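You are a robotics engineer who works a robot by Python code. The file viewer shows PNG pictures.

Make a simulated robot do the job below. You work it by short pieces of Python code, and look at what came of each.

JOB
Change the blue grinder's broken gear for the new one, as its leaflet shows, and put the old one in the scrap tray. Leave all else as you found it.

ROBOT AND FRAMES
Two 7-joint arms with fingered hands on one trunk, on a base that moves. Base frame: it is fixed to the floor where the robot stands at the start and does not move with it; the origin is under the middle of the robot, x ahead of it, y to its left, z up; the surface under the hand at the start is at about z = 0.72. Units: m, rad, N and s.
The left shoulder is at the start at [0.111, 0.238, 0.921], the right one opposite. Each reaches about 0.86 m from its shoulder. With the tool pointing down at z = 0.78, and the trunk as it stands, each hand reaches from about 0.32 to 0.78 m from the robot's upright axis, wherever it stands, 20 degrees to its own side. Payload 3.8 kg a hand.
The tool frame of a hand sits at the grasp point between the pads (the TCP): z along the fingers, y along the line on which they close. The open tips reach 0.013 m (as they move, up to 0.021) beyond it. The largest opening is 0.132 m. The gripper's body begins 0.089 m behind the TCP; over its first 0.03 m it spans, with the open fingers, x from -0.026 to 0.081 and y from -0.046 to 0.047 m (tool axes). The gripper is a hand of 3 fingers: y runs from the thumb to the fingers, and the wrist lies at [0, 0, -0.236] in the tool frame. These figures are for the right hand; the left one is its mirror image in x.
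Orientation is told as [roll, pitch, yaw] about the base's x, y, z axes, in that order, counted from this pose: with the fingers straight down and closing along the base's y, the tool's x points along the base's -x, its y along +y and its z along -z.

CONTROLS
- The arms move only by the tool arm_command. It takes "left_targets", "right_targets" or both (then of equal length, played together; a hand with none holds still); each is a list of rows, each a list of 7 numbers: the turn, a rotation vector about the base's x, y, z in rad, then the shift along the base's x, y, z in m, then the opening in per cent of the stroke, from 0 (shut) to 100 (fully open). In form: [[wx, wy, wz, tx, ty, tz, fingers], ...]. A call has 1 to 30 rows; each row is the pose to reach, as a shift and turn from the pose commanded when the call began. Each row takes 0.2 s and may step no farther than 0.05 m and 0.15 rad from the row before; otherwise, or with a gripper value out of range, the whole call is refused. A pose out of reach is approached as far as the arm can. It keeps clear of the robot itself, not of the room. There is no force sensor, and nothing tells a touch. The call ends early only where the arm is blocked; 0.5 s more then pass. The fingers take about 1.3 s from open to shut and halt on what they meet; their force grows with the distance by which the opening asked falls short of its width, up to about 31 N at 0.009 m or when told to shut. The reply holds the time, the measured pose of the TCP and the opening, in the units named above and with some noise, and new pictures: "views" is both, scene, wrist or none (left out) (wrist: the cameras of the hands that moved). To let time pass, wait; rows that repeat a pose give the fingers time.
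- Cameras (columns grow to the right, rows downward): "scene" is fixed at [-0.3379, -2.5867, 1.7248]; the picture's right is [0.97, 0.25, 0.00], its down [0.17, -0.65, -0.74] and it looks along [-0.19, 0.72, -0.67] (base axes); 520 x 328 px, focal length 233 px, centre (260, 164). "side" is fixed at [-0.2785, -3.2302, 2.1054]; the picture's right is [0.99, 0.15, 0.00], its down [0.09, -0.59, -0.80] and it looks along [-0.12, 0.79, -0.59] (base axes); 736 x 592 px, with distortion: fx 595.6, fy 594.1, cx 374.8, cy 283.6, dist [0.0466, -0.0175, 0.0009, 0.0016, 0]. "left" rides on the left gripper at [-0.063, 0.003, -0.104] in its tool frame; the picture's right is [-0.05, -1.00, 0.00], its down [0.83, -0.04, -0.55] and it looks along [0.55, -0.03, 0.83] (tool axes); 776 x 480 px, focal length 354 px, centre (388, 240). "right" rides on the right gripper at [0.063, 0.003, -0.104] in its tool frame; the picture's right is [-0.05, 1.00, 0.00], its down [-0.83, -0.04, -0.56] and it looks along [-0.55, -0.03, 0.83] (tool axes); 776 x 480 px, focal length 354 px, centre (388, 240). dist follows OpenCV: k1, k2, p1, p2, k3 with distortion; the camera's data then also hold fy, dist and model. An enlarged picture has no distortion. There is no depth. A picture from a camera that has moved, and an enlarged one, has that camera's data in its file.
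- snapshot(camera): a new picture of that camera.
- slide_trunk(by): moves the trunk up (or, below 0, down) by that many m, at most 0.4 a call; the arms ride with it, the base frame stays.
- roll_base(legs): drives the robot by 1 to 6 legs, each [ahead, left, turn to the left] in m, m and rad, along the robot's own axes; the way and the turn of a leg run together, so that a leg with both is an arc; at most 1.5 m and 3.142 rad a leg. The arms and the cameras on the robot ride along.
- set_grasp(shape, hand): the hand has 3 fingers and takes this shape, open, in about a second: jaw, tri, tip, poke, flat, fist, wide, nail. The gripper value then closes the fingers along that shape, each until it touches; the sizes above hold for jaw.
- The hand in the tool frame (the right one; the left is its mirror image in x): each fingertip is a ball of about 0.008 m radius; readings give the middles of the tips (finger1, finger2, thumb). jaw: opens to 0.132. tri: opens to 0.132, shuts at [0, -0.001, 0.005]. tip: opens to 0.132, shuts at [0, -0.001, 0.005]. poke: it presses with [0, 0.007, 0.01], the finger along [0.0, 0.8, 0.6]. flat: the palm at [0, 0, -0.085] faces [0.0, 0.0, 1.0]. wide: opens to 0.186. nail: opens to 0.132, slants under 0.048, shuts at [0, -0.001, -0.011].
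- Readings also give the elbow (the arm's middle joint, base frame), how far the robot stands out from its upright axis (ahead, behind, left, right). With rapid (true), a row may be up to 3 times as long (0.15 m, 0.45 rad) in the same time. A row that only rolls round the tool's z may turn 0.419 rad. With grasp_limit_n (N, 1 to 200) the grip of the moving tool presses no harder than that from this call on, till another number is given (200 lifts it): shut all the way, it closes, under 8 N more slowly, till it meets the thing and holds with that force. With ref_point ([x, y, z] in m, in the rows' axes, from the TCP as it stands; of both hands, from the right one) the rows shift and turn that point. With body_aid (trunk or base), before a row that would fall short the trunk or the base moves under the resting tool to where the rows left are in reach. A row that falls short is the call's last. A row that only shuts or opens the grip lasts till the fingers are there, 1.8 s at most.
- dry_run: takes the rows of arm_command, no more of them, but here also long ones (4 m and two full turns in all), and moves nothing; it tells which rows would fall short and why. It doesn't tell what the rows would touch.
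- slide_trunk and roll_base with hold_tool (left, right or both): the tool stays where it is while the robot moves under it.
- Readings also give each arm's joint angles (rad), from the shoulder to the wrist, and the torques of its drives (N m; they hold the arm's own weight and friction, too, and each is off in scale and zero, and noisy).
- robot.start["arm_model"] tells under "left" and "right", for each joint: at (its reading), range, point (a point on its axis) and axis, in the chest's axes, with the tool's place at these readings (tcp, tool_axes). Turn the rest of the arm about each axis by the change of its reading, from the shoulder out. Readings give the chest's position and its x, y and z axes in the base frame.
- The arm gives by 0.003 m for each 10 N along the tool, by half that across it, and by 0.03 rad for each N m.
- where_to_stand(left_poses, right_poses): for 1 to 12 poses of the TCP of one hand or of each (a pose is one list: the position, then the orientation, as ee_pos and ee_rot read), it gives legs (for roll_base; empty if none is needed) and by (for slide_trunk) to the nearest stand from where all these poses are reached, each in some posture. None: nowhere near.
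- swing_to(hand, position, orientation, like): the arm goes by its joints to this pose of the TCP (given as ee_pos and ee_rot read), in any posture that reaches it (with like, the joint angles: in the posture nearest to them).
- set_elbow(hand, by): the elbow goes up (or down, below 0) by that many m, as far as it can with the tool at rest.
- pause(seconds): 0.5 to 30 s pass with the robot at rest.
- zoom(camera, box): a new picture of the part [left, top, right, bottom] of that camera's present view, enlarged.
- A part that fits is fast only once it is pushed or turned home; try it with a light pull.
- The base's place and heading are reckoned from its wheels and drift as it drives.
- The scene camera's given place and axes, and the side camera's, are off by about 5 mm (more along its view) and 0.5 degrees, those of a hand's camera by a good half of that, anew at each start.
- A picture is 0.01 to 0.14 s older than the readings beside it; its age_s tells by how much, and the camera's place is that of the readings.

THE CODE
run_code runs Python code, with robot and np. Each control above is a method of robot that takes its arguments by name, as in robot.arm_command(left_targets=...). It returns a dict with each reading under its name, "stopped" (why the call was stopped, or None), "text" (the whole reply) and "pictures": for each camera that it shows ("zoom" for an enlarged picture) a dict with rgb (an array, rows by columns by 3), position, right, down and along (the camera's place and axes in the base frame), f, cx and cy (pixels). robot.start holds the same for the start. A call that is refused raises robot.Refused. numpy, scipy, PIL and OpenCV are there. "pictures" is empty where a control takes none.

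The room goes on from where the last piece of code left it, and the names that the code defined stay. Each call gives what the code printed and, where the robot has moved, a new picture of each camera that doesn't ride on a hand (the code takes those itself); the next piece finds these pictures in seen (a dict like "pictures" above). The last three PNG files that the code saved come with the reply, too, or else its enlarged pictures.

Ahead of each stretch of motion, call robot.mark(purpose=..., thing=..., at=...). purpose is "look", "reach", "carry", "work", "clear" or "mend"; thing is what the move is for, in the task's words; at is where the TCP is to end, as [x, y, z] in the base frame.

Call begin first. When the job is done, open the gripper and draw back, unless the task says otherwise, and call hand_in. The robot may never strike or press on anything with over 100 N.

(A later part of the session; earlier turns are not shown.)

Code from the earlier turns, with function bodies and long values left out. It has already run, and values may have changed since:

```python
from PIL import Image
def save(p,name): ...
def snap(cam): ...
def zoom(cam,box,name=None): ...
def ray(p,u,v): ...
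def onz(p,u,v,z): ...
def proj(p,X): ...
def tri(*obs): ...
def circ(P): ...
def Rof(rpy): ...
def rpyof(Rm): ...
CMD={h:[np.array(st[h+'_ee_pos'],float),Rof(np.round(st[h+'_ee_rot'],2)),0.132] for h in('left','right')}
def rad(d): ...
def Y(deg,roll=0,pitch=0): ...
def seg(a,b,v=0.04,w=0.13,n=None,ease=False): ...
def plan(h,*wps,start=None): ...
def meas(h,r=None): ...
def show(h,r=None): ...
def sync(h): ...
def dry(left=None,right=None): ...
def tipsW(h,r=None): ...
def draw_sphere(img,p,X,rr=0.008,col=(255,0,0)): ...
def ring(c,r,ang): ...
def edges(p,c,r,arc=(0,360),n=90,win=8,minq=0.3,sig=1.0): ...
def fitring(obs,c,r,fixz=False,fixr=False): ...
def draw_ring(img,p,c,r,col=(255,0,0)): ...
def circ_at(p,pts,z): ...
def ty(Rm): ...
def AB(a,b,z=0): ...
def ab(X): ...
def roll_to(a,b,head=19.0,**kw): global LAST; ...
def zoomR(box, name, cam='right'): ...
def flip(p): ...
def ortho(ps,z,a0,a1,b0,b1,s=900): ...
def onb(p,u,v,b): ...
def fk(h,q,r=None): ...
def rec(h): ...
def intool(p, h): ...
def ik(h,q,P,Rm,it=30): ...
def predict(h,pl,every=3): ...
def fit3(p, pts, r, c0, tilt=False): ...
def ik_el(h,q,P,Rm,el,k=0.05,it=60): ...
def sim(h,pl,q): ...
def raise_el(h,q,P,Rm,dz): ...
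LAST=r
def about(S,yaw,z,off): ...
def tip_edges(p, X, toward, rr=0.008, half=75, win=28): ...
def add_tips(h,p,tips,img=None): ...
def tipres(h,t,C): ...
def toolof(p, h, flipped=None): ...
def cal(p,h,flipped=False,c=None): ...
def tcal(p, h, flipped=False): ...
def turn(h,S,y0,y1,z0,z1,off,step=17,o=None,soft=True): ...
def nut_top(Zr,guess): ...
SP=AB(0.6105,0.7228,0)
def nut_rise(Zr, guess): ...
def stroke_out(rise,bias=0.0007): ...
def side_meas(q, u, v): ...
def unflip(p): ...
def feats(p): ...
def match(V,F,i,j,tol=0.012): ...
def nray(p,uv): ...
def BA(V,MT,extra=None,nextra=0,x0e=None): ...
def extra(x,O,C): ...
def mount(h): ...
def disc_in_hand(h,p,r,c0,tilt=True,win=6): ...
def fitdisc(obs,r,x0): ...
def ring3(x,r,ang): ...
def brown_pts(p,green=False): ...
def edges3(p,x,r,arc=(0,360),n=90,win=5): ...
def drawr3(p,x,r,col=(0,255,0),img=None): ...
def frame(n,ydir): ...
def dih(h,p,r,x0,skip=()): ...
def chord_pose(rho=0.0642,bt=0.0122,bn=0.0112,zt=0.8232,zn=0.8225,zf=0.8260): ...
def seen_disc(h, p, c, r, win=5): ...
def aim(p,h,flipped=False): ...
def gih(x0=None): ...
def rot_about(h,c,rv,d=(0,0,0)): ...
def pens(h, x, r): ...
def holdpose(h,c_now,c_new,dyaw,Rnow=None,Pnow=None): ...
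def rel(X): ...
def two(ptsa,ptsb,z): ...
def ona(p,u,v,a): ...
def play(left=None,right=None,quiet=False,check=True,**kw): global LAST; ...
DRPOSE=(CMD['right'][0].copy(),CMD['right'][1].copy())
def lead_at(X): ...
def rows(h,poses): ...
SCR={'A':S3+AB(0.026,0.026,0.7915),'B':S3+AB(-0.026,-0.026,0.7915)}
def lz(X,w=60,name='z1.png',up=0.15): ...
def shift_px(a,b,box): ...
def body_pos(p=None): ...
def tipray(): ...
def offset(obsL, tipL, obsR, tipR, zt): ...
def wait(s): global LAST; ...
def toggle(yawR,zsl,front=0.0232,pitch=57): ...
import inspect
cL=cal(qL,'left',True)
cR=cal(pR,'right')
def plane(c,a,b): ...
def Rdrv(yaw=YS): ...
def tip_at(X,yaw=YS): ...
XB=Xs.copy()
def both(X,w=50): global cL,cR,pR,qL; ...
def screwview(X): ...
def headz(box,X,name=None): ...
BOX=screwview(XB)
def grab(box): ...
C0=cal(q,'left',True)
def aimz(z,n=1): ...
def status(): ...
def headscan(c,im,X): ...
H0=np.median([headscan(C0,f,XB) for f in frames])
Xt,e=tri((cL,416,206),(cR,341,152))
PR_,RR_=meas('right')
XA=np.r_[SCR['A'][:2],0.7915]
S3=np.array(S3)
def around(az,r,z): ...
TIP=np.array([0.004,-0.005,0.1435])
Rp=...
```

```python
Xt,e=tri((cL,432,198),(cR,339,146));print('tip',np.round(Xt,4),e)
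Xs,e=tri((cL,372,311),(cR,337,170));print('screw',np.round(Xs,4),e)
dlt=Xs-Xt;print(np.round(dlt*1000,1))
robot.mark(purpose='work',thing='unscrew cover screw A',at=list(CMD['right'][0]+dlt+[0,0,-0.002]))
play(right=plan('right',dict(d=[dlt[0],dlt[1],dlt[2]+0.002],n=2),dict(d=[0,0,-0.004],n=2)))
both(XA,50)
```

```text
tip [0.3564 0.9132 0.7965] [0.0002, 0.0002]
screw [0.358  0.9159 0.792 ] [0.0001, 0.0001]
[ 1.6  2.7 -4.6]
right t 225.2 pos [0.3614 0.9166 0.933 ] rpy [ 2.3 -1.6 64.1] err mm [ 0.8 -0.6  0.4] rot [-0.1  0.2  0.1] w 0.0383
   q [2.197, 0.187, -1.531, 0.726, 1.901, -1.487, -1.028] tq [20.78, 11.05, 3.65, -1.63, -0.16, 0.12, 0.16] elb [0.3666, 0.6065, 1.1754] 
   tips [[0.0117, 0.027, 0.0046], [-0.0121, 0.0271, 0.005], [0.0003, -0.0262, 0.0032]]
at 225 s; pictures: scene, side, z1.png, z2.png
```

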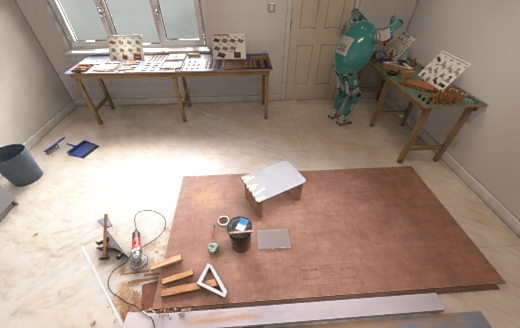

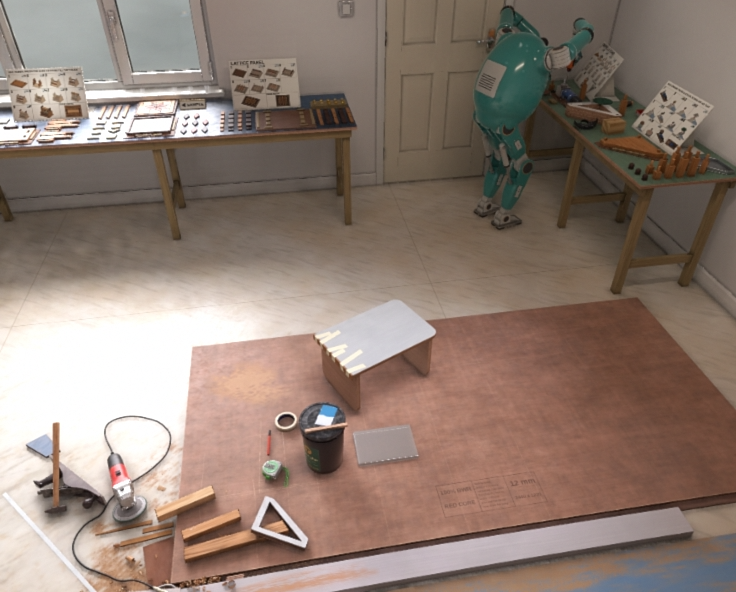

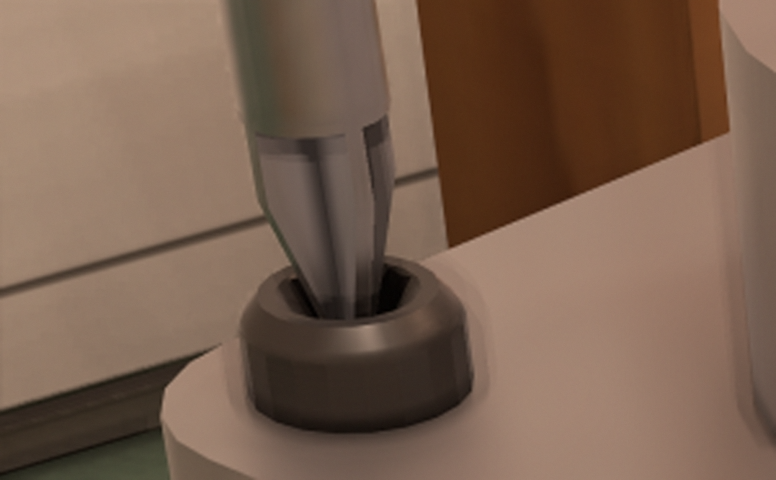

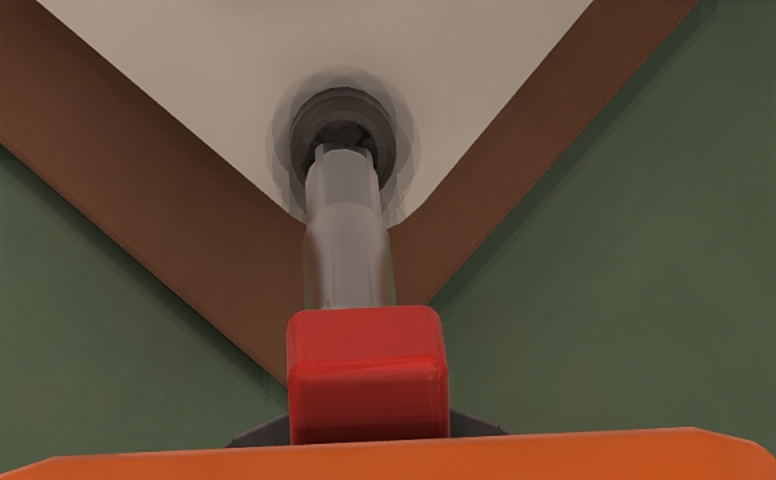

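```python
def headscan(c,im,X):
    im=im.astype(int);dark=(im.max(2)<95)&(im[...,2]-im[...,0]<8)&(im[...,0]-im[...,2]<32)&(im[...,1]-im[...,0]<3)
    hs=np.arange(-0.012,0.028,0.0001);sc=[]
    lat=np.array(c['right']).copy();lat[2]=0;lat/=np.linalg.norm(lat)
    for h in hs:
        a=proj(c,X+[0,0,h]-0.0055*lat);b=proj(c,X+[0,0,h]+0.0055*lat);y=int(round((a[1]+b[1])/2))
        sc.append(dark[y,int(a[0]):int(b[0])].mean()*11 if 0<=y<480 else 0)
    ok=np.convolve(np.array(sc)>6.6,np.ones(8),'same')>7.5
    return float(hs[ok].min()) if ok.any() else None
XA=Xs.copy();BOXB,CB,HB0=BOX,C0,H0
BOX=screwview(XA);_,q,_=headz(BOX,XA);C0=cal(q,'left',True)
hs_=[headscan(C0,grab(BOX),XA) for i in range(3)];print(hs_);H0=np.median(hs_)
assert max(hs_)-min(hs_)<0.0012
frames=[];hist=[]
aimz(LAST['right_ee_pos'][2]-0.0145,2)
for i in range(10):
    im=grab(BOX);h=headscan(C0,im,XA);frames.append(im)
    h=None if h is None else h-H0
    print(i,status(),np.round(LAST['right_joint torques'][:3],1),h);hist.append(h)
    if h is None: break
    if i>=1 and h>0.0035 and h-hist[-2]<0.0004: break
    if i>=4 and h<0.0005: break
    zm=LAST['right_ee_pos'][2]
    aimz(zm-(0.007 if h>0.001 else 0.013+0.001*i))
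aimz(LAST['right_ee_pos'][2]+0.001);print(status())
frames.append(grab(BOX))
Image.fromarray(np.hstack([f[:,300:460] for f in frames])).save('z1.png')
```

```text
[-0.004800000000000044, -0.004700000000000044, -0.005100000000000042]
0 t 226.0 z 0.9312 aim 0.9185 tq7 0.15 w 0.0385 [ 7.4  4.9 -1.1] 0.000499999999999997
1 t 226.6 z 0.9320 aim 0.9182 tq7 0.22 w 0.0385 [ 5.7  5.2 -1.7] 0.0001999999999999988
2 t 227.2 z 0.9330 aim 0.9180 tq7 0.16 w 0.0386 [ 5.4  5.3 -2.4] 0.000999999999999994
3 t 228.0 z 0.9331 aim 0.9180 tq7 0.17 w 0.0390 [ 2.6  4.5 -2.6] 0.004299999999999974
4 t 229.0 z 0.9352 aim 0.9261 tq7 0.12 w 0.0390 [10.8  6.1  0.3] 0.004099999999999975
t 230.0 z 0.9375 aim 0.9362 tq7 0.17 w 0.0386
at 230 s; pictures: scene, side, z1.png
```

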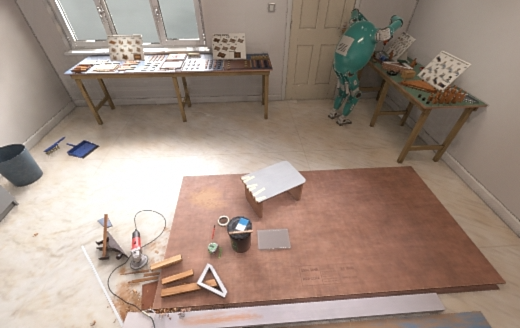

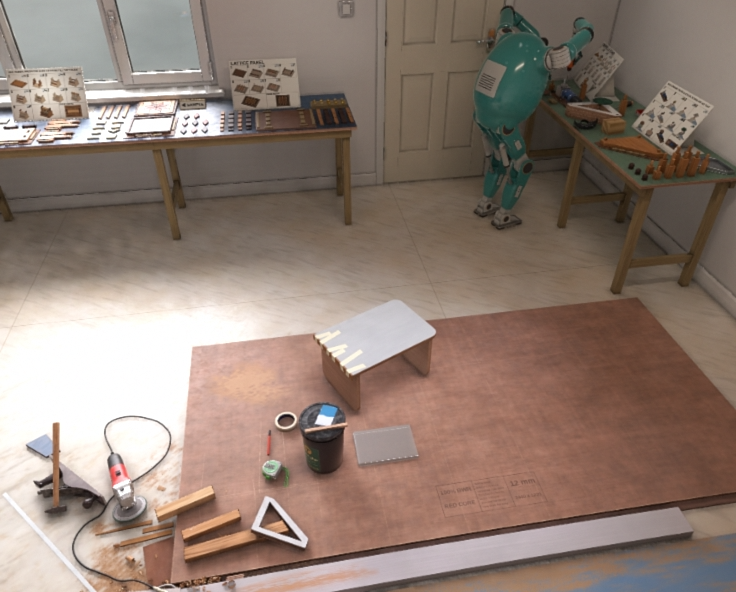

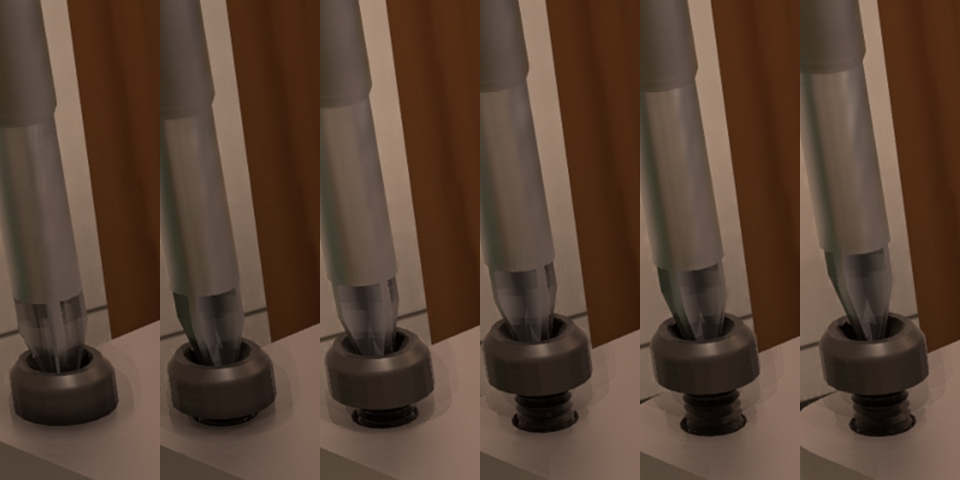

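```python
print(DRPOSE,ab(DRPOSE[0]))
Xt,e=None,None
HOLE=AB(0.649,0.108,0.79);YD=-63.6
Rp=plan('right',dict(d=[0,0,0.012],n=2),dict(p=tip_at(AB(0.652,0.725,0.835)),n=2),dict(p=tip_at(AB(0.655,0.66,0.865),50),R=Rdrv(50),v=0.035,w=0.13),dict(p=tip_at(HOLE+[0,0,0.045],YD+8),R=Rdrv(YD+8),v=0.04,w=0.135),dict(p=tip_at(HOLE+[0,0,0.015],YD),R=Rdrv(YD),n=3))
YC=100
g=about(SP,YC,0.875,(0,0.001));print(g)
```

```text
(array([0.5786, 0.3137, 0.8645]), array([[-0.4446,  0.8957,  0.    ],
       [ 0.8957,  0.4446,  0.    ],
       [ 0.    ,  0.    , -1.    ]])) [0.6492 0.1083 0.8645]
[0.3429 0.8824 0.875 ]
at 230 s; pictures: none, as the robot has not moved
```

```python
Lp=[CMD['left']]*5+plan('left',dict(p=AB(0.535,0.795,0.862),R=Y(135,0,7),o=0.11,v=0.025),dict(p=about(SP,YC,0.872,(0,0.001)),R=Y(YC),o=0.075,v=0.025,w=0.12),dict(z=0.835,o=0.07,v=0.015))
print(len(Lp),len(Rp))
s=sim('left',Lp,np.array(LAST['left_joint angles']));print(np.round(s[:,1],3))
for i in range(max(len(Lp),len(Rp))):
    l=Lp[min(i,len(Lp)-1)];r_=Rp[min(i,len(Rp)-1)]
    print(i,np.round(ab(l[0]),3),np.round(ab(r_[0]),3),round(np.linalg.norm(l[0][:2]-r_[0][:2]),3))
n=max(len(Lp),len(Rp))
print(robot.dry_run(left_targets=rows('left',(Lp+[Lp[-1]]*n)[:min(n,30)]),right_targets=rows('right',(Rp+[Rp[-1]]*n)[:min(n,30)]))['text'])
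```

```text
17 24
[0.98  0.98  0.98  0.98  0.98  0.973 0.965 0.956 0.945 0.933 0.921 0.907 0.893 0.878 0.877 0.877 0.876]
0 [0.512 0.82  0.8  ] [0.64  0.75  0.942] 0.146
1 [0.512 0.82  0.8  ] [0.64  0.75  0.948] 0.146
2 [0.512 0.82  0.8  ] [0.646 0.737 0.963] 0.157
3 [0.512 0.82  0.8  ] [0.652 0.724 0.979] 0.17
4 [0.512 0.82  0.8  ] [0.653 0.703 0.989] 0.183
5 [0.52  0.812 0.821] [0.654 0.681 0.999] 0.187
6 [0.527 0.803 0.841] [0.655 0.659 1.009] 0.192
7 [0.535 0.795 0.862] [0.654 0.62  1.006] 0.212
8 [0.548 0.783 0.864] [0.654 0.581 1.004] 0.228
9 [0.56  0.771 0.865] [0.653 0.541 1.002] 0.248
10 [0.573 0.759 0.867] [0.653 0.502 1.   ] 0.269
11 [0.586 0.747 0.869] [0.653 0.463 0.998] 0.292
12 [0.599 0.735 0.87 ] [0.652 0.423 0.996] 0.316
13 [0.611 0.723 0.872] [0.652 0.384 0.994] 0.341
14 [0.611 0.723 0.86 ] [0.651 0.345 0.991] 0.38
15 [0.611 0.723 0.847] [0.651 0.305 0.989] 0.419
16 [0.611 0.723 0.835] [0.65  0.266 0.987] 0.459
17 [0.611 0.723 0.835] [0.65  0.226 0.985] 0.498
18 [0.611 0.723 0.835] [0.649 0.187 0.983] 0.537
19 [0.611 0.723 0.835] [0.649 0.148 0.981] 0.576
20 [0.611 0.723 0.835] [0.648 0.108 0.979] 0.615
21 [0.611 0.723 0.835] [0.649 0.108 0.969] 0.615
22 [0.611 0.723 0.835] [0.649 0.108 0.959] 0.615
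23 [0.611 0.723 0.835] [0.649 0.108 0.949] 0.615
every row is in reach
left fingertips at the last pose, as now bent (base frame): [[0.268, 0.881, 0.83], [0.272, 0.857, 0.83], [0.417, 0.895, 0.831]]
right fingertips at the last pose, as now bent (base frame): [[0.597, 0.335, 0.945], [0.608, 0.314, 0.945], [0.556, 0.301, 0.945]]
at 230 s; pictures: scene, side
```

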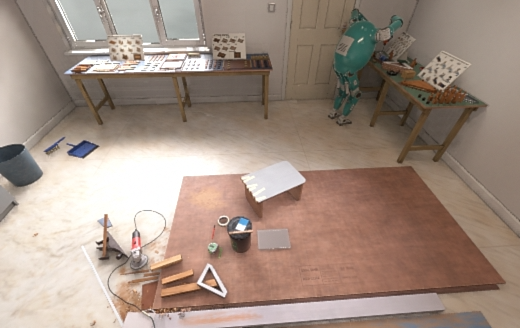

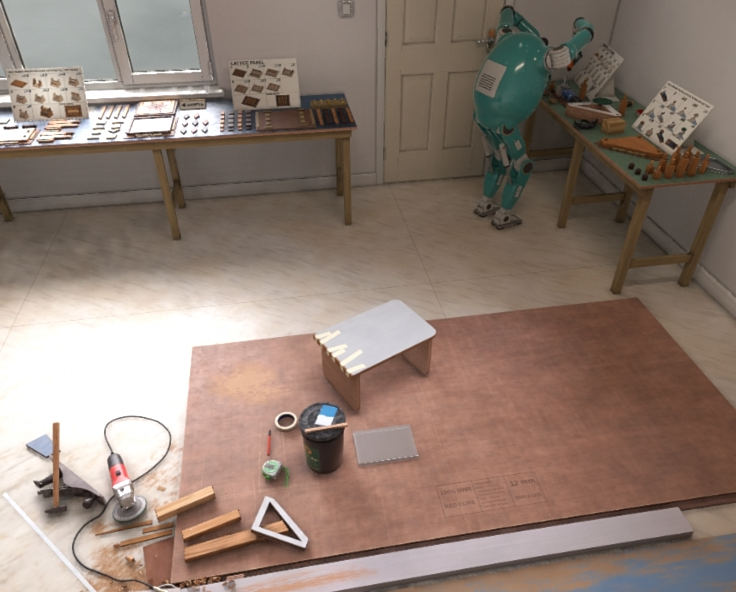

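```python
robot.mark(purpose='carry',thing='power screwdriver to its block (left hand reaches for the cover)',at=list(Rp[-1][0]))
play(left=Lp,right=Rp)
pR=zoom('right',[338,70,438,150]);Image.fromarray(pR['rgb']).save('z2.png');cR=cal(pR,'right')
pl=flip(snap('left'));Image.fromarray(pl['rgb']).save('z1.png')
```

```text
left t 235.4 pos [0.3431 0.8825 0.8363] rpy [  0.    0.1 100.1] err mm [0.2 0.1 1.3] rot [-0.1 -0.   0.1] w 0.0699
   q [2.145, 0.883, -1.883, 1.625, -1.285, 1.108, 0.567] tq [21.45, 2.8, 7.89, -1.02, -0.02, 0.01, -0.03] elb [0.0808, 0.9608, 1.196] 
   tips [[-0.0118, 0.0427, 0.0054], [0.0126, 0.0432, 0.0052], [-0.0001, -0.0441, 0.0041]]
right t 235.4 pos [0.5786 0.3114 0.9482] rpy [  1.8  -1.6 -63.4] err mm [ 0.7 -2.2 -0.4] rot [-0.   0.4  0.3] w 0.0384
   q [2.276, 2.14, -1.843, 2.073, 1.733, -1.534, 0.579] tq [4.83, -0.51, 5.97, -1.26, -0.05, 0.01, 0.13] elb [0.3948, 0.0701, 1.1894] 
   tips [[0.0117, 0.027, 0.0046], [-0.0121, 0.0271, 0.005], [-0.0003, -0.0248, 0.0031]]
at 235 s; pictures: scene, side, z2.png, z1.png
```

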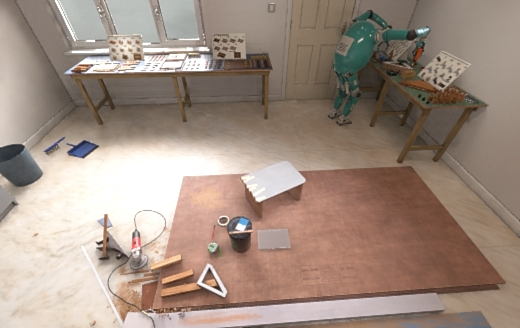

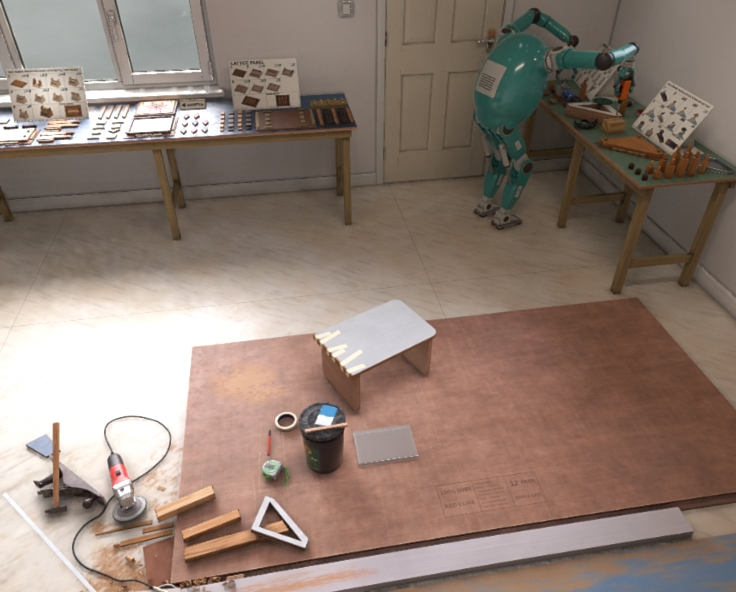

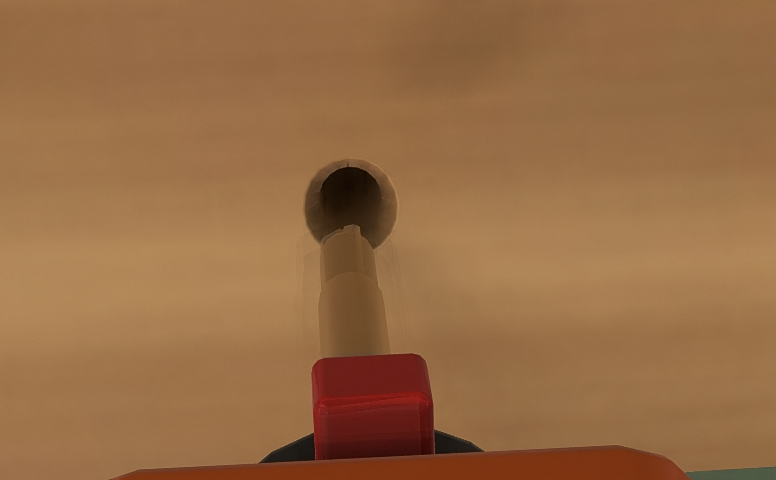

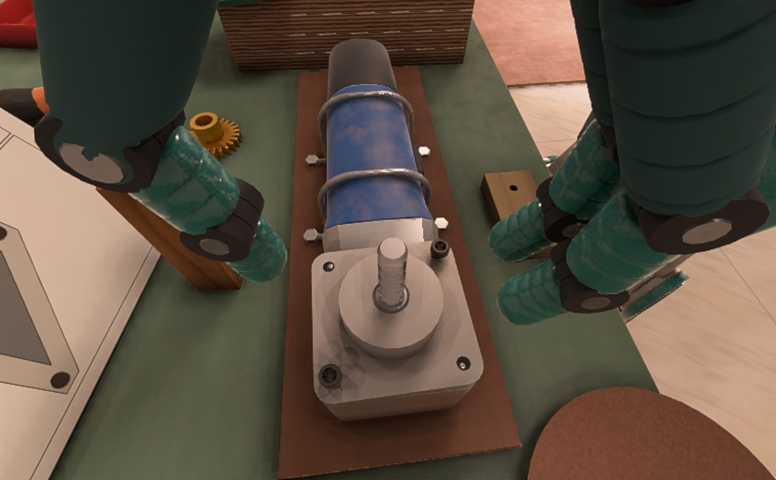

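```python
PR_,RR_=meas('right')
zt=(PR_+RR_@TIP)[2]
Xt=onz(cR,346,226,zt);Xh=onz(cR,351.5,206,0.79);print(np.round(Xt,4),np.round(Xh,4),np.round((Xh-Xt)*1000,1),np.round(PR_+RR_@TIP,4), np.linalg.norm(onz(cR,305,206,0.79)-onz(cR,398,206,0.79)))
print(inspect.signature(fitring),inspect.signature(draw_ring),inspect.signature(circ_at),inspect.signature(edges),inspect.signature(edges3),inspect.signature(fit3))
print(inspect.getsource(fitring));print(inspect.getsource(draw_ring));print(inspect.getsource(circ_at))
cl=cal(pl,'left',True)
X=onz(cl,391,299,0.8035);PL_,RL_=meas('left');print(np.round(RL_.T@(X-PL_),4), np.round(RL_.T@(onz(cl,392,249,0.840)-PL_),4))
```

```text
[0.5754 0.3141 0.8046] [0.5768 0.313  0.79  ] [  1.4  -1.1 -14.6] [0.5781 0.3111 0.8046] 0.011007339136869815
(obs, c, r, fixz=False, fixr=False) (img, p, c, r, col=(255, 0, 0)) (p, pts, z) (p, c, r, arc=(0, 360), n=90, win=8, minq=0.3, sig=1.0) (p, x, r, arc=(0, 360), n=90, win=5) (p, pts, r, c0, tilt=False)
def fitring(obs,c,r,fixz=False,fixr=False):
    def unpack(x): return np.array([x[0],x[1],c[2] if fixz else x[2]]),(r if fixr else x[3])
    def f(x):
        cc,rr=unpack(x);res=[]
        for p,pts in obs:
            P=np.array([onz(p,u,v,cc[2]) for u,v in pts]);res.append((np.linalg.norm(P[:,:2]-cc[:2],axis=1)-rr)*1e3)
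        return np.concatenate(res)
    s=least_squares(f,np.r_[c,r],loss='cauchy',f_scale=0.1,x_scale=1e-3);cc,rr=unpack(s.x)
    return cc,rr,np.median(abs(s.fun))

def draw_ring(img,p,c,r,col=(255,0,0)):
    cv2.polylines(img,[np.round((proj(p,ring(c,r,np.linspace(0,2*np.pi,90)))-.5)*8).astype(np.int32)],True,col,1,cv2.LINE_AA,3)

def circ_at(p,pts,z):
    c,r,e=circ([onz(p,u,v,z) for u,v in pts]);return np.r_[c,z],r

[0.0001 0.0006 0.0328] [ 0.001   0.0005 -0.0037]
at 235 s; pictures: none, as the robot has not moved
```

```python
dl=np.r_[(Xh-Xt)[:2],0]
Rp=plan('right',dict(d=dl+[0,0,-0.010],n=2),dict(d=[0,0,-0.015],n=2),dict(z=0.880,v=0.014),dict(z=0.872,n=2))
Lp=plan('left',dict(z=0.8025,o=0.062,n=4))
robot.mark(purpose='carry',thing='power screwdriver into its block (left hand reaches for the cover)',at=list(Rp[-1][0]))
play(left=Lp,right=Rp)
Image.fromarray(snap('right')['rgb']).save('z2.png')
pl=flip(snap('left'));Image.fromarray(pl['rgb']).save('z1.png')
```

```text
left t 237.6 pos [0.343  0.8826 0.8026] rpy [  0.    0.2 100.1] err mm [0.1 0.2 0.1] rot [-0.2 -0.   0.1] w 0.0612
   q [2.089, 0.853, -1.899, 1.604, -1.326, 1.061, 0.578] tq [21.53, 3.46, 7.69, -0.72, -0.01, 0.03, -0.03] elb [0.0897, 0.961, 1.177] 
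   tips [[-0.0114, 0.0389, 0.0048], [0.0115, 0.0379, 0.0052], [0.0002, -0.0392, 0.004]]
right t 237.6 pos [0.5795 0.3127 0.8739] rpy [  1.8  -1.5 -63.3] err mm [0.2 0.2 1.9] rot [0.1 0.4 0.3] w 0.0384
   q [2.203, 2.098, -2.035, 2.093, 1.628, -1.285, 0.6] tq [3.88, 1.22, 5.47, -1.12, -0.21, -0.15, 0.17] elb [0.4023, 0.0787, 1.1874] 
   tips [[0.0117, 0.027, 0.0046], [-0.0121, 0.0271, 0.005], [-0.0003, -0.0248, 0.0031]]
at 238 s; pictures: scene, side, z2.png, z1.png
```

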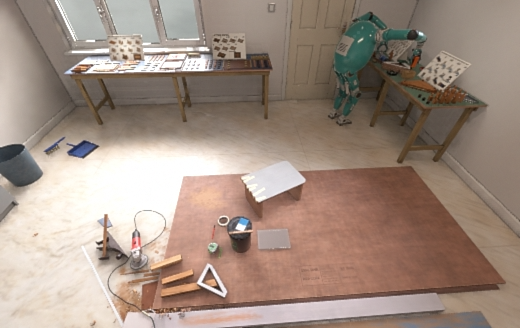

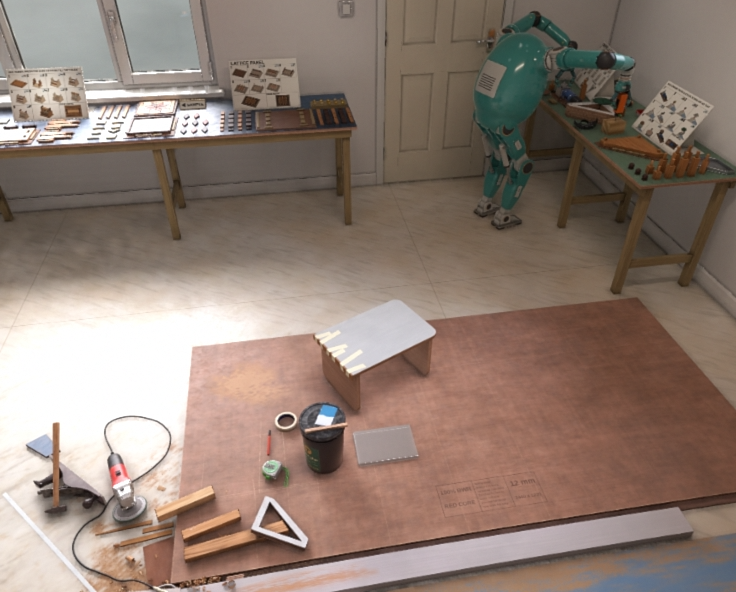

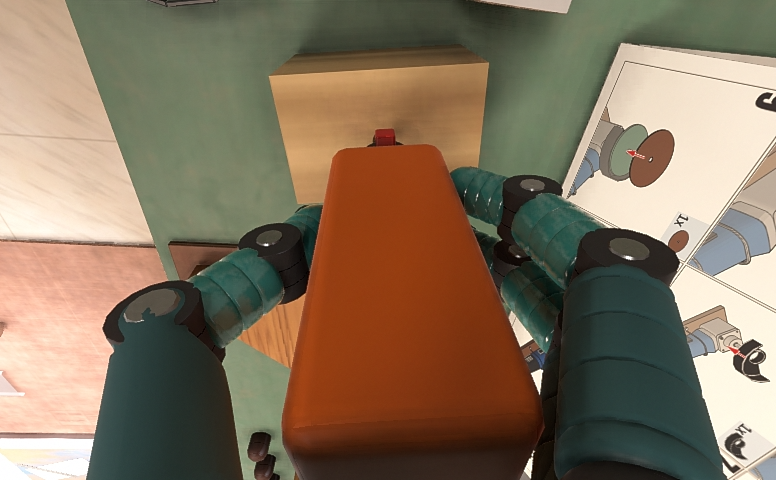

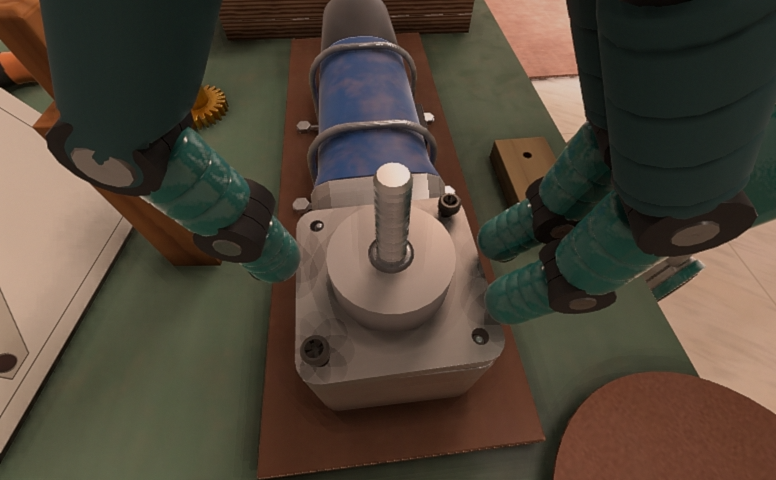

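```python
DRPOSE2=[x.copy() if hasattr(x,'copy') else x for x in CMD['right']]
robot.mark(purpose='reach',thing='cover (right hand lets go of the screwdriver)',at=list(CMD['left'][0]))
play(left=plan('left',dict(o=0.0,n=1)),right=plan('right',dict(o=0.08,n=1)),grasp_limit_n=20)
Image.fromarray(snap('right')['rgb']).save('z2.png')
pl=flip(snap('left'));Image.fromarray(pl['rgb']).save('z1.png')
```

```text
left t 239.3 pos [0.3434 0.8827 0.8025] rpy [ -0.1   0.1 100. ] err mm [0.5 0.3 0. ] rot [-0.1 -0.1 -0. ] w 0.0345
   q [2.089, 0.853, -1.899, 1.602, -1.326, 1.059, 0.578] tq [20.89, 2.96, 7.6, -0.71, 0.12, 0.23, -0.02] elb [0.0897, 0.961, 1.177] 
   tips [[-0.012, 0.0241, 0.0054], [0.0122, 0.0229, 0.0051], [-0.0003, -0.0243, 0.0039]]
right t 239.3 pos [0.5797 0.3127 0.8738] rpy [  1.8  -1.5 -63.3] err mm [0.4 0.2 1.8] rot [0.1 0.4 0.3] w 0.0784
   q [2.201, 2.098, -2.033, 2.093, 1.628, -1.285, 0.6] tq [3.53, 0.61, 4.92, -1.24, -0.06, 0.09, 0.19] elb [0.4023, 0.0787, 1.1874] 
   tips [[0.0121, 0.0482, 0.005], [-0.0123, 0.0479, 0.0056], [-0.0002, -0.0479, 0.0047]]
at 239 s; pictures: scene, side, z2.png, z1.png
```

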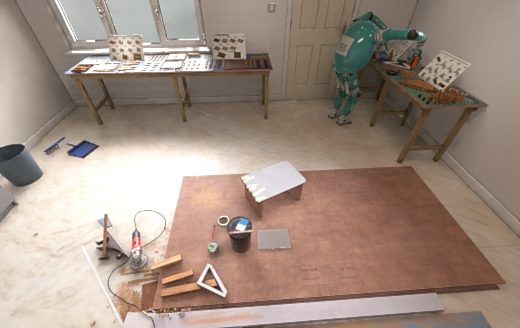

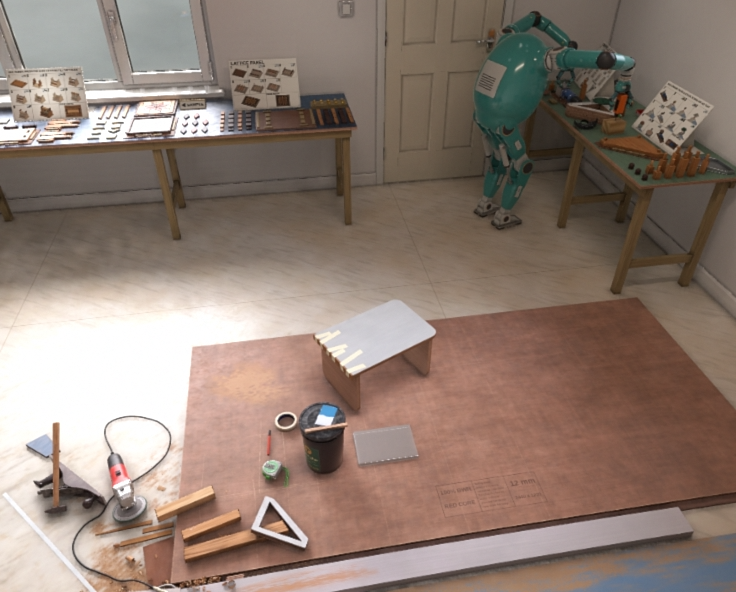

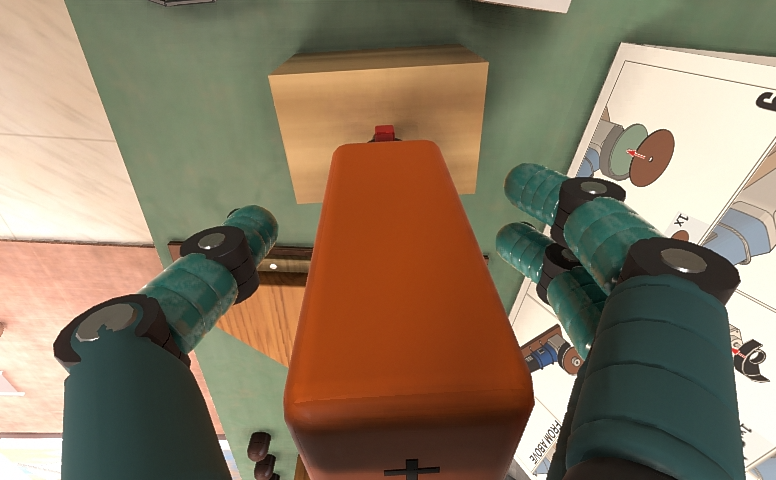

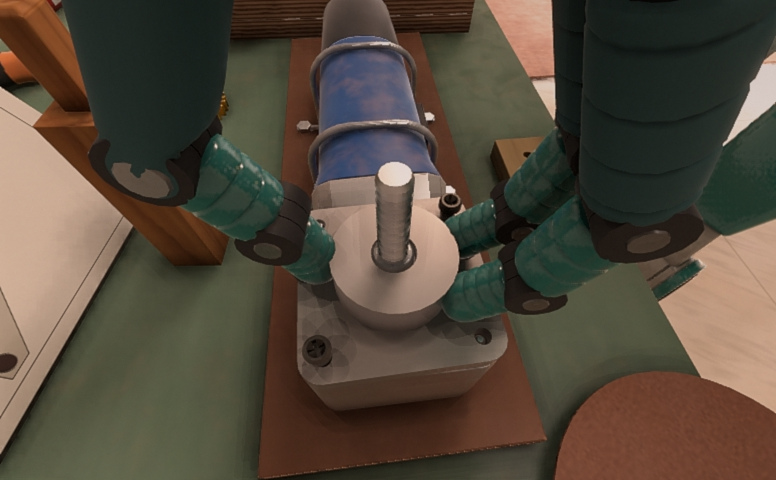

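```python
COVPOSE=[x.copy() if hasattr(x,'copy') else x for x in CMD['left']];COVMEAS=meas('left')
pl_cov=pl;qcov=zoomR([268,150,528,400],'z0.png','left')
xo=CMD['right'][1][:,0].copy();xo[2]=0
Rp=plan('right',dict(d=0.03*xo+[0,0,0.008],n=1),dict(d=0.04*xo+[0,0,0.015],n=1),dict(p=AB(0.62,0.36,0.905),R=Y(0),o=0.07,w=0.135),dict(p=AB(0.612,0.53,0.89),R=Y(72,0,-8),o=0.06,w=0.135))
Lp=[CMD['left']]*2+plan('left',dict(d=[0,0,0.014],n=5))
robot.mark(purpose='carry',thing='cover',at=list(Lp[-1][0]))
play(left=Lp,right=Rp)
pr=flip(snap('right'));Image.fromarray(pr['rgb']).save('z2.png')
q=zoomR([268,150,528,400],'z1.png','left')
```

```text
left t 244.1 pos [0.3443 0.882  0.8168] rpy [  0.    0.1 100.1] err mm [ 1.4 -0.4  0.3] rot [-0.1 -0.   0.1] w 0.034
   q [2.112, 0.855, -1.913, 1.606, -1.299, 1.063, 0.567] tq [22.0, 3.19, 8.08, -0.76, -0.01, 0.02, -0.02] elb [0.0899, 0.9568, 1.1899] 
   tips [[-0.012, 0.0241, 0.0054], [0.0122, 0.0229, 0.0051], [-0.0003, -0.0243, 0.0039]]
right t 244.1 pos [0.406  0.6998 0.8908] rpy [-0.1 -7.6 72.3] err mm [-0.1 -0.6  0.8] rot [-0.4  0.1  0.3] w 0.0606
   q [2.19, 0.969, -1.733, 1.979, 1.682, -1.124, -0.723] tq [14.19, 5.9, 5.32, -1.63, -0.05, 0.09, 0.18] elb [0.5043, 0.4074, 1.2234] 
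   tips [[0.0123, 0.0376, 0.0047], [-0.0118, 0.0377, 0.0051], [0.0001, -0.0388, 0.0043]]
at 244 s; pictures: scene, side, z0.png, z2.png, z1.png
```

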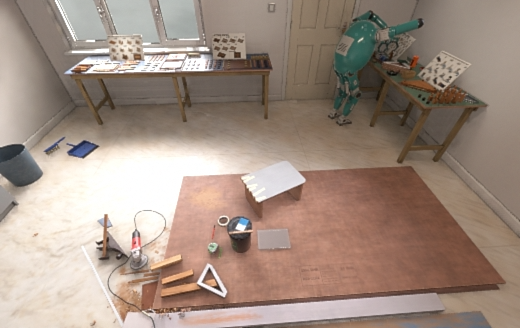

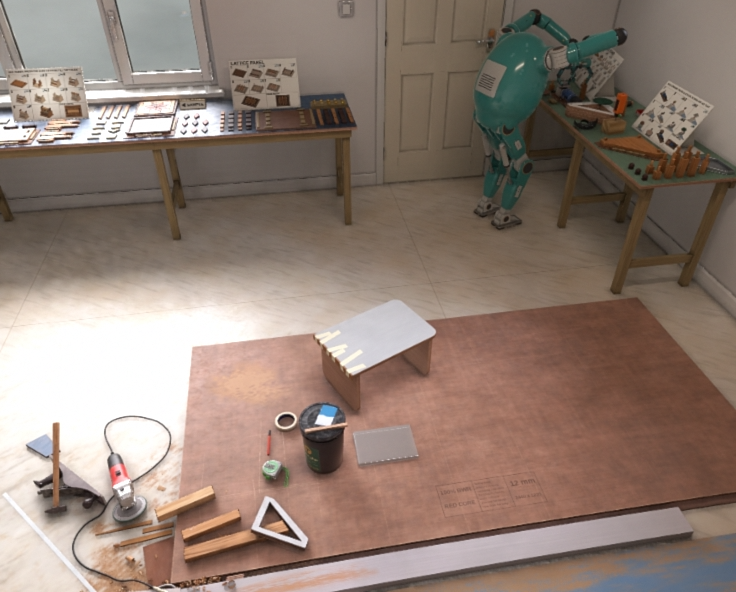

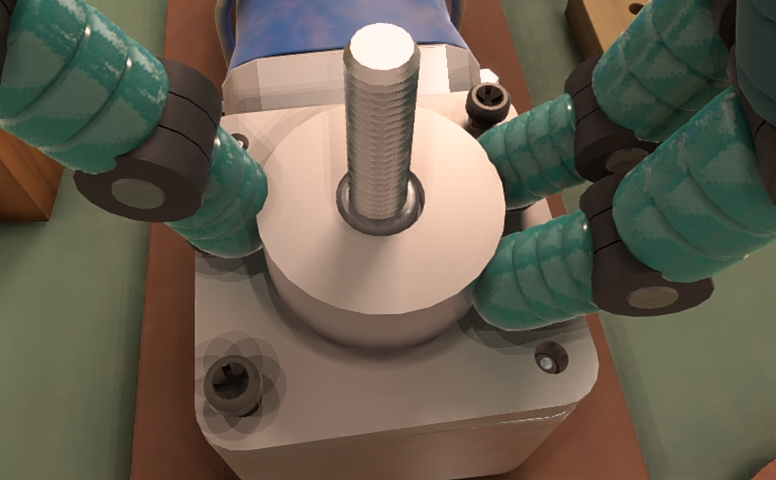

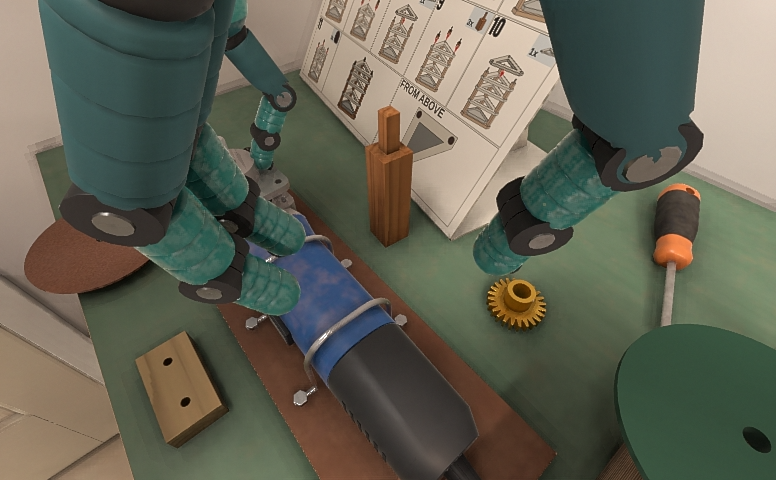

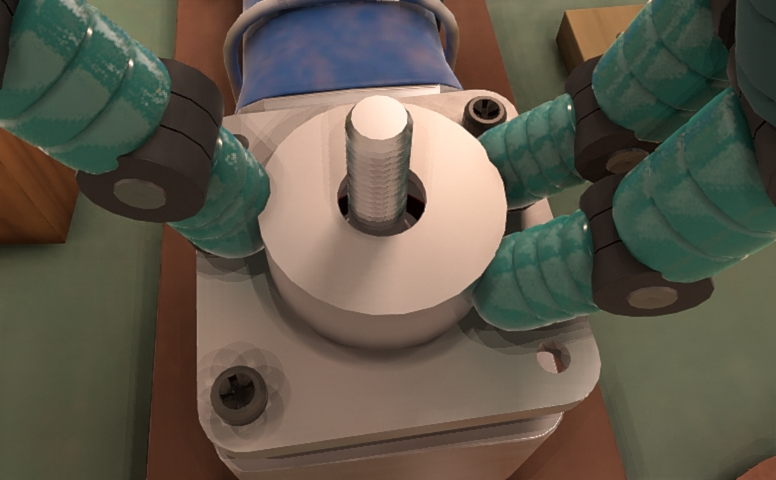

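```python
LHOLD=[AB(0.513,0.822,0.825),Y(150,0,3)]
Lp=plan('left',dict(z=0.872,v=0.012),dict(p=AB(0.565,0.768,0.872),R=Y(122),v=0.022,w=0.1),dict(p=LHOLD[0],R=LHOLD[1],v=0.02,w=0.1))
YB=64
Rp=[CMD['right']]*8+plan('right',dict(p=about(S3,YB,0.875,(0,0.001)),R=Y(YB),o=0.06,v=0.028))
s=sim('left',Lp,np.array(LAST['left_joint angles']));print(np.round(s[:,1],3))
for i in range(max(len(Lp),len(Rp))):
    l=Lp[min(i,len(Lp)-1)];r_=Rp[min(i,len(Rp)-1)]
    print(i,np.round(ab(l[0]),3),np.round(ab(r_[0]),3),round(np.linalg.norm(l[0][:2]-r_[0][:2]),3))
assert s[:,1].max()<0.992
robot.mark(purpose='carry',thing='cover (right hand reaches for the bearing)',at=list(Lp[-1][0]))
play(left=Lp,right=Rp)
pr=flip(snap('right'));Image.fromarray(pr['rgb']).save('z2.png')
pl=flip(snap('left'));Image.fromarray(pl['rgb']).save('z1.png')
```

```text
[0.878 0.879 0.879 0.88  0.88  0.891 0.901 0.911 0.921 0.93  0.939 0.948 0.956 0.963]
0 [0.611 0.723 0.828] [0.612 0.53  0.89 ] 0.193
1 [0.611 0.723 0.839] [0.612 0.53  0.89 ] 0.193
2 [0.611 0.723 0.85 ] [0.612 0.53  0.89 ] 0.193
3 [0.611 0.723 0.861] [0.612 0.53  0.89 ] 0.193
4 [0.611 0.723 0.872] [0.612 0.53  0.89 ] 0.193
5 [0.6   0.734 0.872] [0.612 0.53  0.89 ] 0.204
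6 [0.588 0.745 0.872] [0.612 0.53  0.89 ] 0.217
7 [0.577 0.757 0.872] [0.612 0.53  0.89 ] 0.229
8 [0.565 0.768 0.872] [0.612 0.557 0.888] 0.216
9 [0.555 0.779 0.863] [0.612 0.585 0.886] 0.202
10 [0.544 0.79  0.853] [0.612 0.612 0.884] 0.19
11 [0.534 0.8   0.844] [0.612 0.64  0.881] 0.179
12 [0.523 0.811 0.834] [0.612 0.667 0.879] 0.169
13 [0.513 0.822 0.825] [0.612 0.694 0.877] 0.162
14 [0.513 0.822 0.825] [0.612 0.722 0.875] 0.141
left t 247.7 pos [0.2182 0.9445 0.8245] rpy [  0.1   3.1 149.9] err mm [ 0.8  0.3 -0.5] rot [-0.1 -0.1 -0.1] w 0.034
   q [2.161, 1.293, -2.053, 1.96, -1.401, 0.956, 1.346] tq [17.51, 1.25, 7.65, -0.67, 0.03, 0.0, -0.04] elb [-0.043, 1.0, 1.2165] 
   tips [[-0.012, 0.0241, 0.0054], [0.0122, 0.0229, 0.0051], [-0.0003, -0.0243, 0.0039]]
right t 247.7 pos [0.3438 0.8803 0.8759] rpy [-0.2  0.3 63.9] err mm [ 0.2 -1.3  0.9] rot [-0.4 -0.  -0.1] w 0.0606
   q [2.157, 0.271, -1.646, 1.023, 1.906, -1.361, -0.857] tq [18.37, 8.9, 3.82, -2.0, 0.19, 0.01, 0.21] elb [0.392, 0.5936, 1.1654] 
   tips [[0.0123, 0.0376, 0.0047], [-0.0118, 0.0377, 0.0051], [0.0001, -0.0388, 0.0043]]
at 248 s; pictures: scene, side, z2.png, z1.png
```

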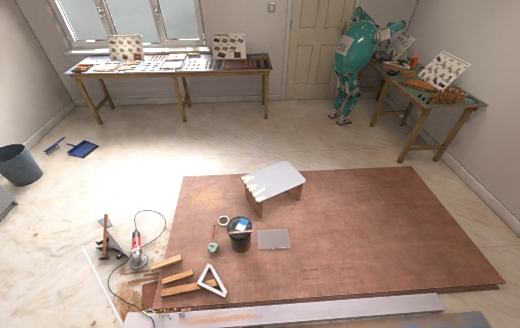

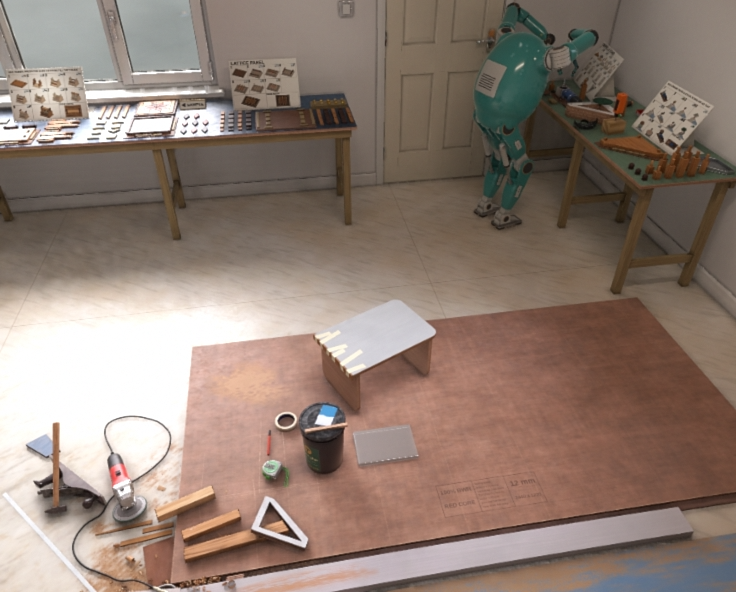

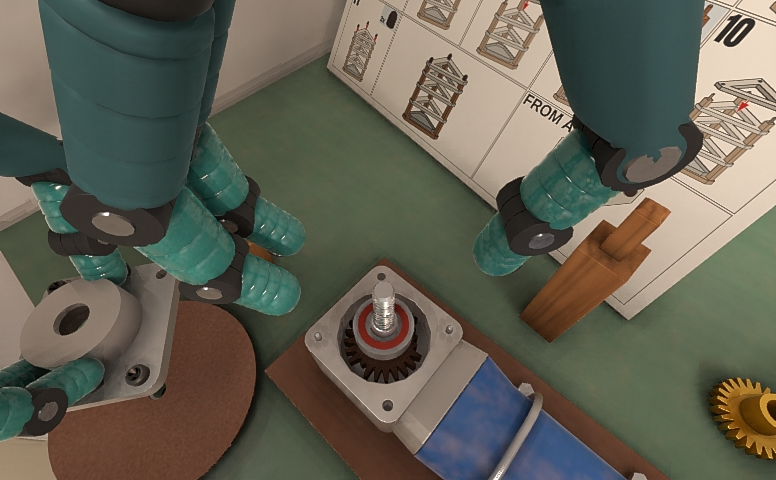

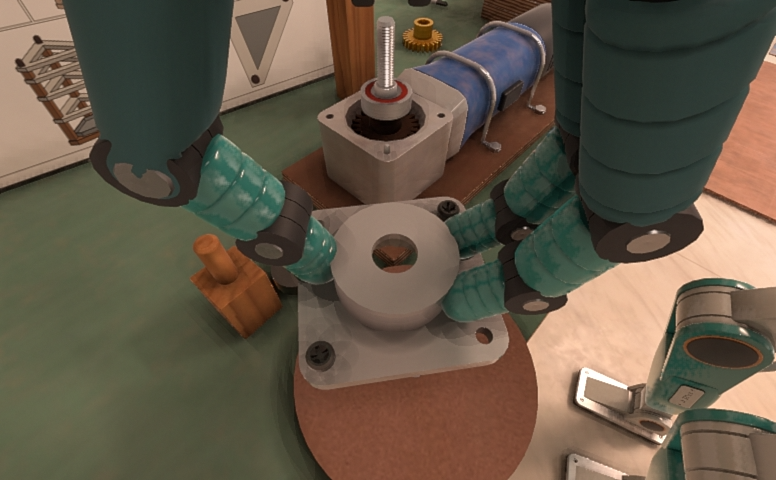

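```python
qR=zoomR([284,270,484,420],'z2.png','right');cR=cal(qR,'right',True)
qL=zoomR([306,65,466,165],'z1.png','left');cL=cal(qL,'left',True)
```

```text
at 248 s; pictures: z2.png, z1.png
```

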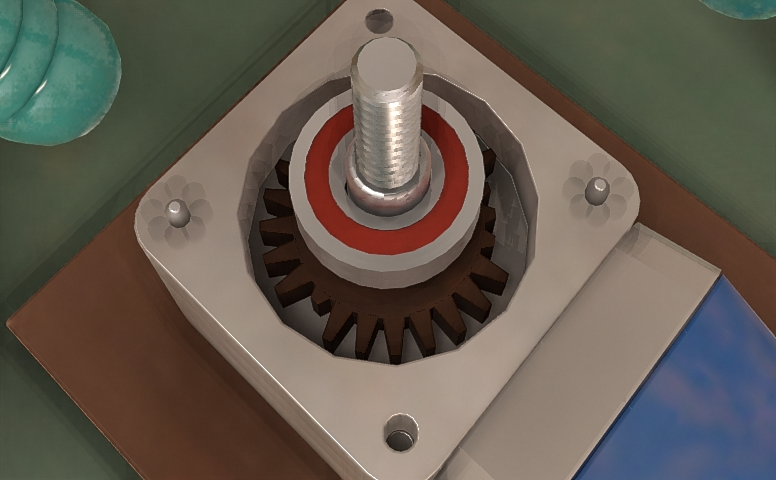

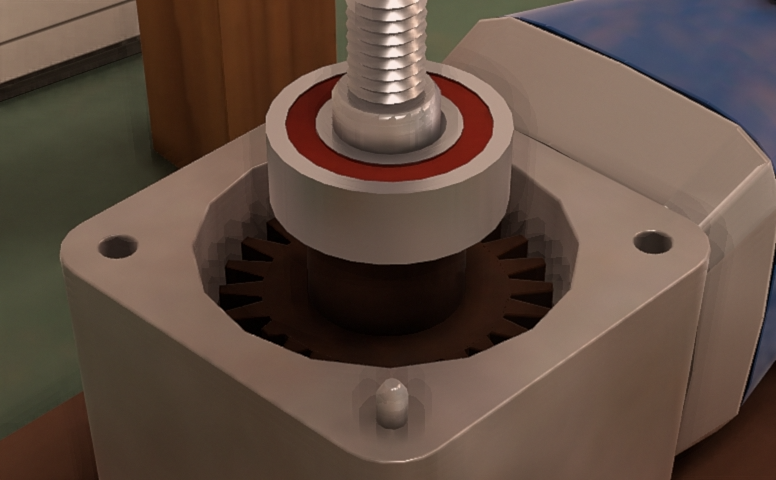

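```python
bt,br,e=fitring([(cL,[(266,125),(290,165),(388,194),(480,170),(513,125),(490,85),(300,80)]),(cR,[(289,175),(310,230),(386,266),(460,235),(484,175),(465,118),(312,115)])],np.r_[S3[:2],0.798],0.016);print('bearing top',np.round(bt,4),br,e,rel(bt))
for nm,l,r_ in[('holeA',(117,246),(379,20)),('holeB',(652,241),(401,432)),('pin',(392,384),(175,206))]:
    X,e=tri((cL,*l),(cR,*r_));print(nm,np.round(X,4),e,rel(X))
ZH=0.781
print('cavity',circ_at(cL,[(194,243),(205,293),(255,337),(383,369),(470,360),(560,297),(578,247),(207,205)],ZH),circ_at(cR,[(238,220),(250,275),(335,355),(397,366),(460,349),(528,265),(537,200),(480,95)],ZH))
def zon(c,u,v,S,r):
    o,d=ray(c,u,v);A=d[0]**2+d[1]**2;B=2*((o[0]-S[0])*d[0]+(o[1]-S[1])*d[1]);C=(o[0]-S[0])**2+(o[1]-S[1])**2-r*r
    t=(-B-np.sqrt(max(B*B-4*A*C,0)))/2/A;return o[2]+t*d[2]
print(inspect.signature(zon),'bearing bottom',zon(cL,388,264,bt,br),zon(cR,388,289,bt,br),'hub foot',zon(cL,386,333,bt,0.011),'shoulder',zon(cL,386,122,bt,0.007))
```

```text
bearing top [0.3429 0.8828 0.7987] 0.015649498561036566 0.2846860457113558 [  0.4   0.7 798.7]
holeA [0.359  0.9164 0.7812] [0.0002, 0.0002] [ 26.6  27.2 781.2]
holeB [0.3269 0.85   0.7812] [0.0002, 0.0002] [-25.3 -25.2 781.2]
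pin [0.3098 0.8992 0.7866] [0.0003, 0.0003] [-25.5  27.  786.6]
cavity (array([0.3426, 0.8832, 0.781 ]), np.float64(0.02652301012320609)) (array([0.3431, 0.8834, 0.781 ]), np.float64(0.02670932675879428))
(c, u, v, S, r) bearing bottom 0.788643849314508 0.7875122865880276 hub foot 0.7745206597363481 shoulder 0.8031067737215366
at 248 s; pictures: none, as the robot has not moved
```

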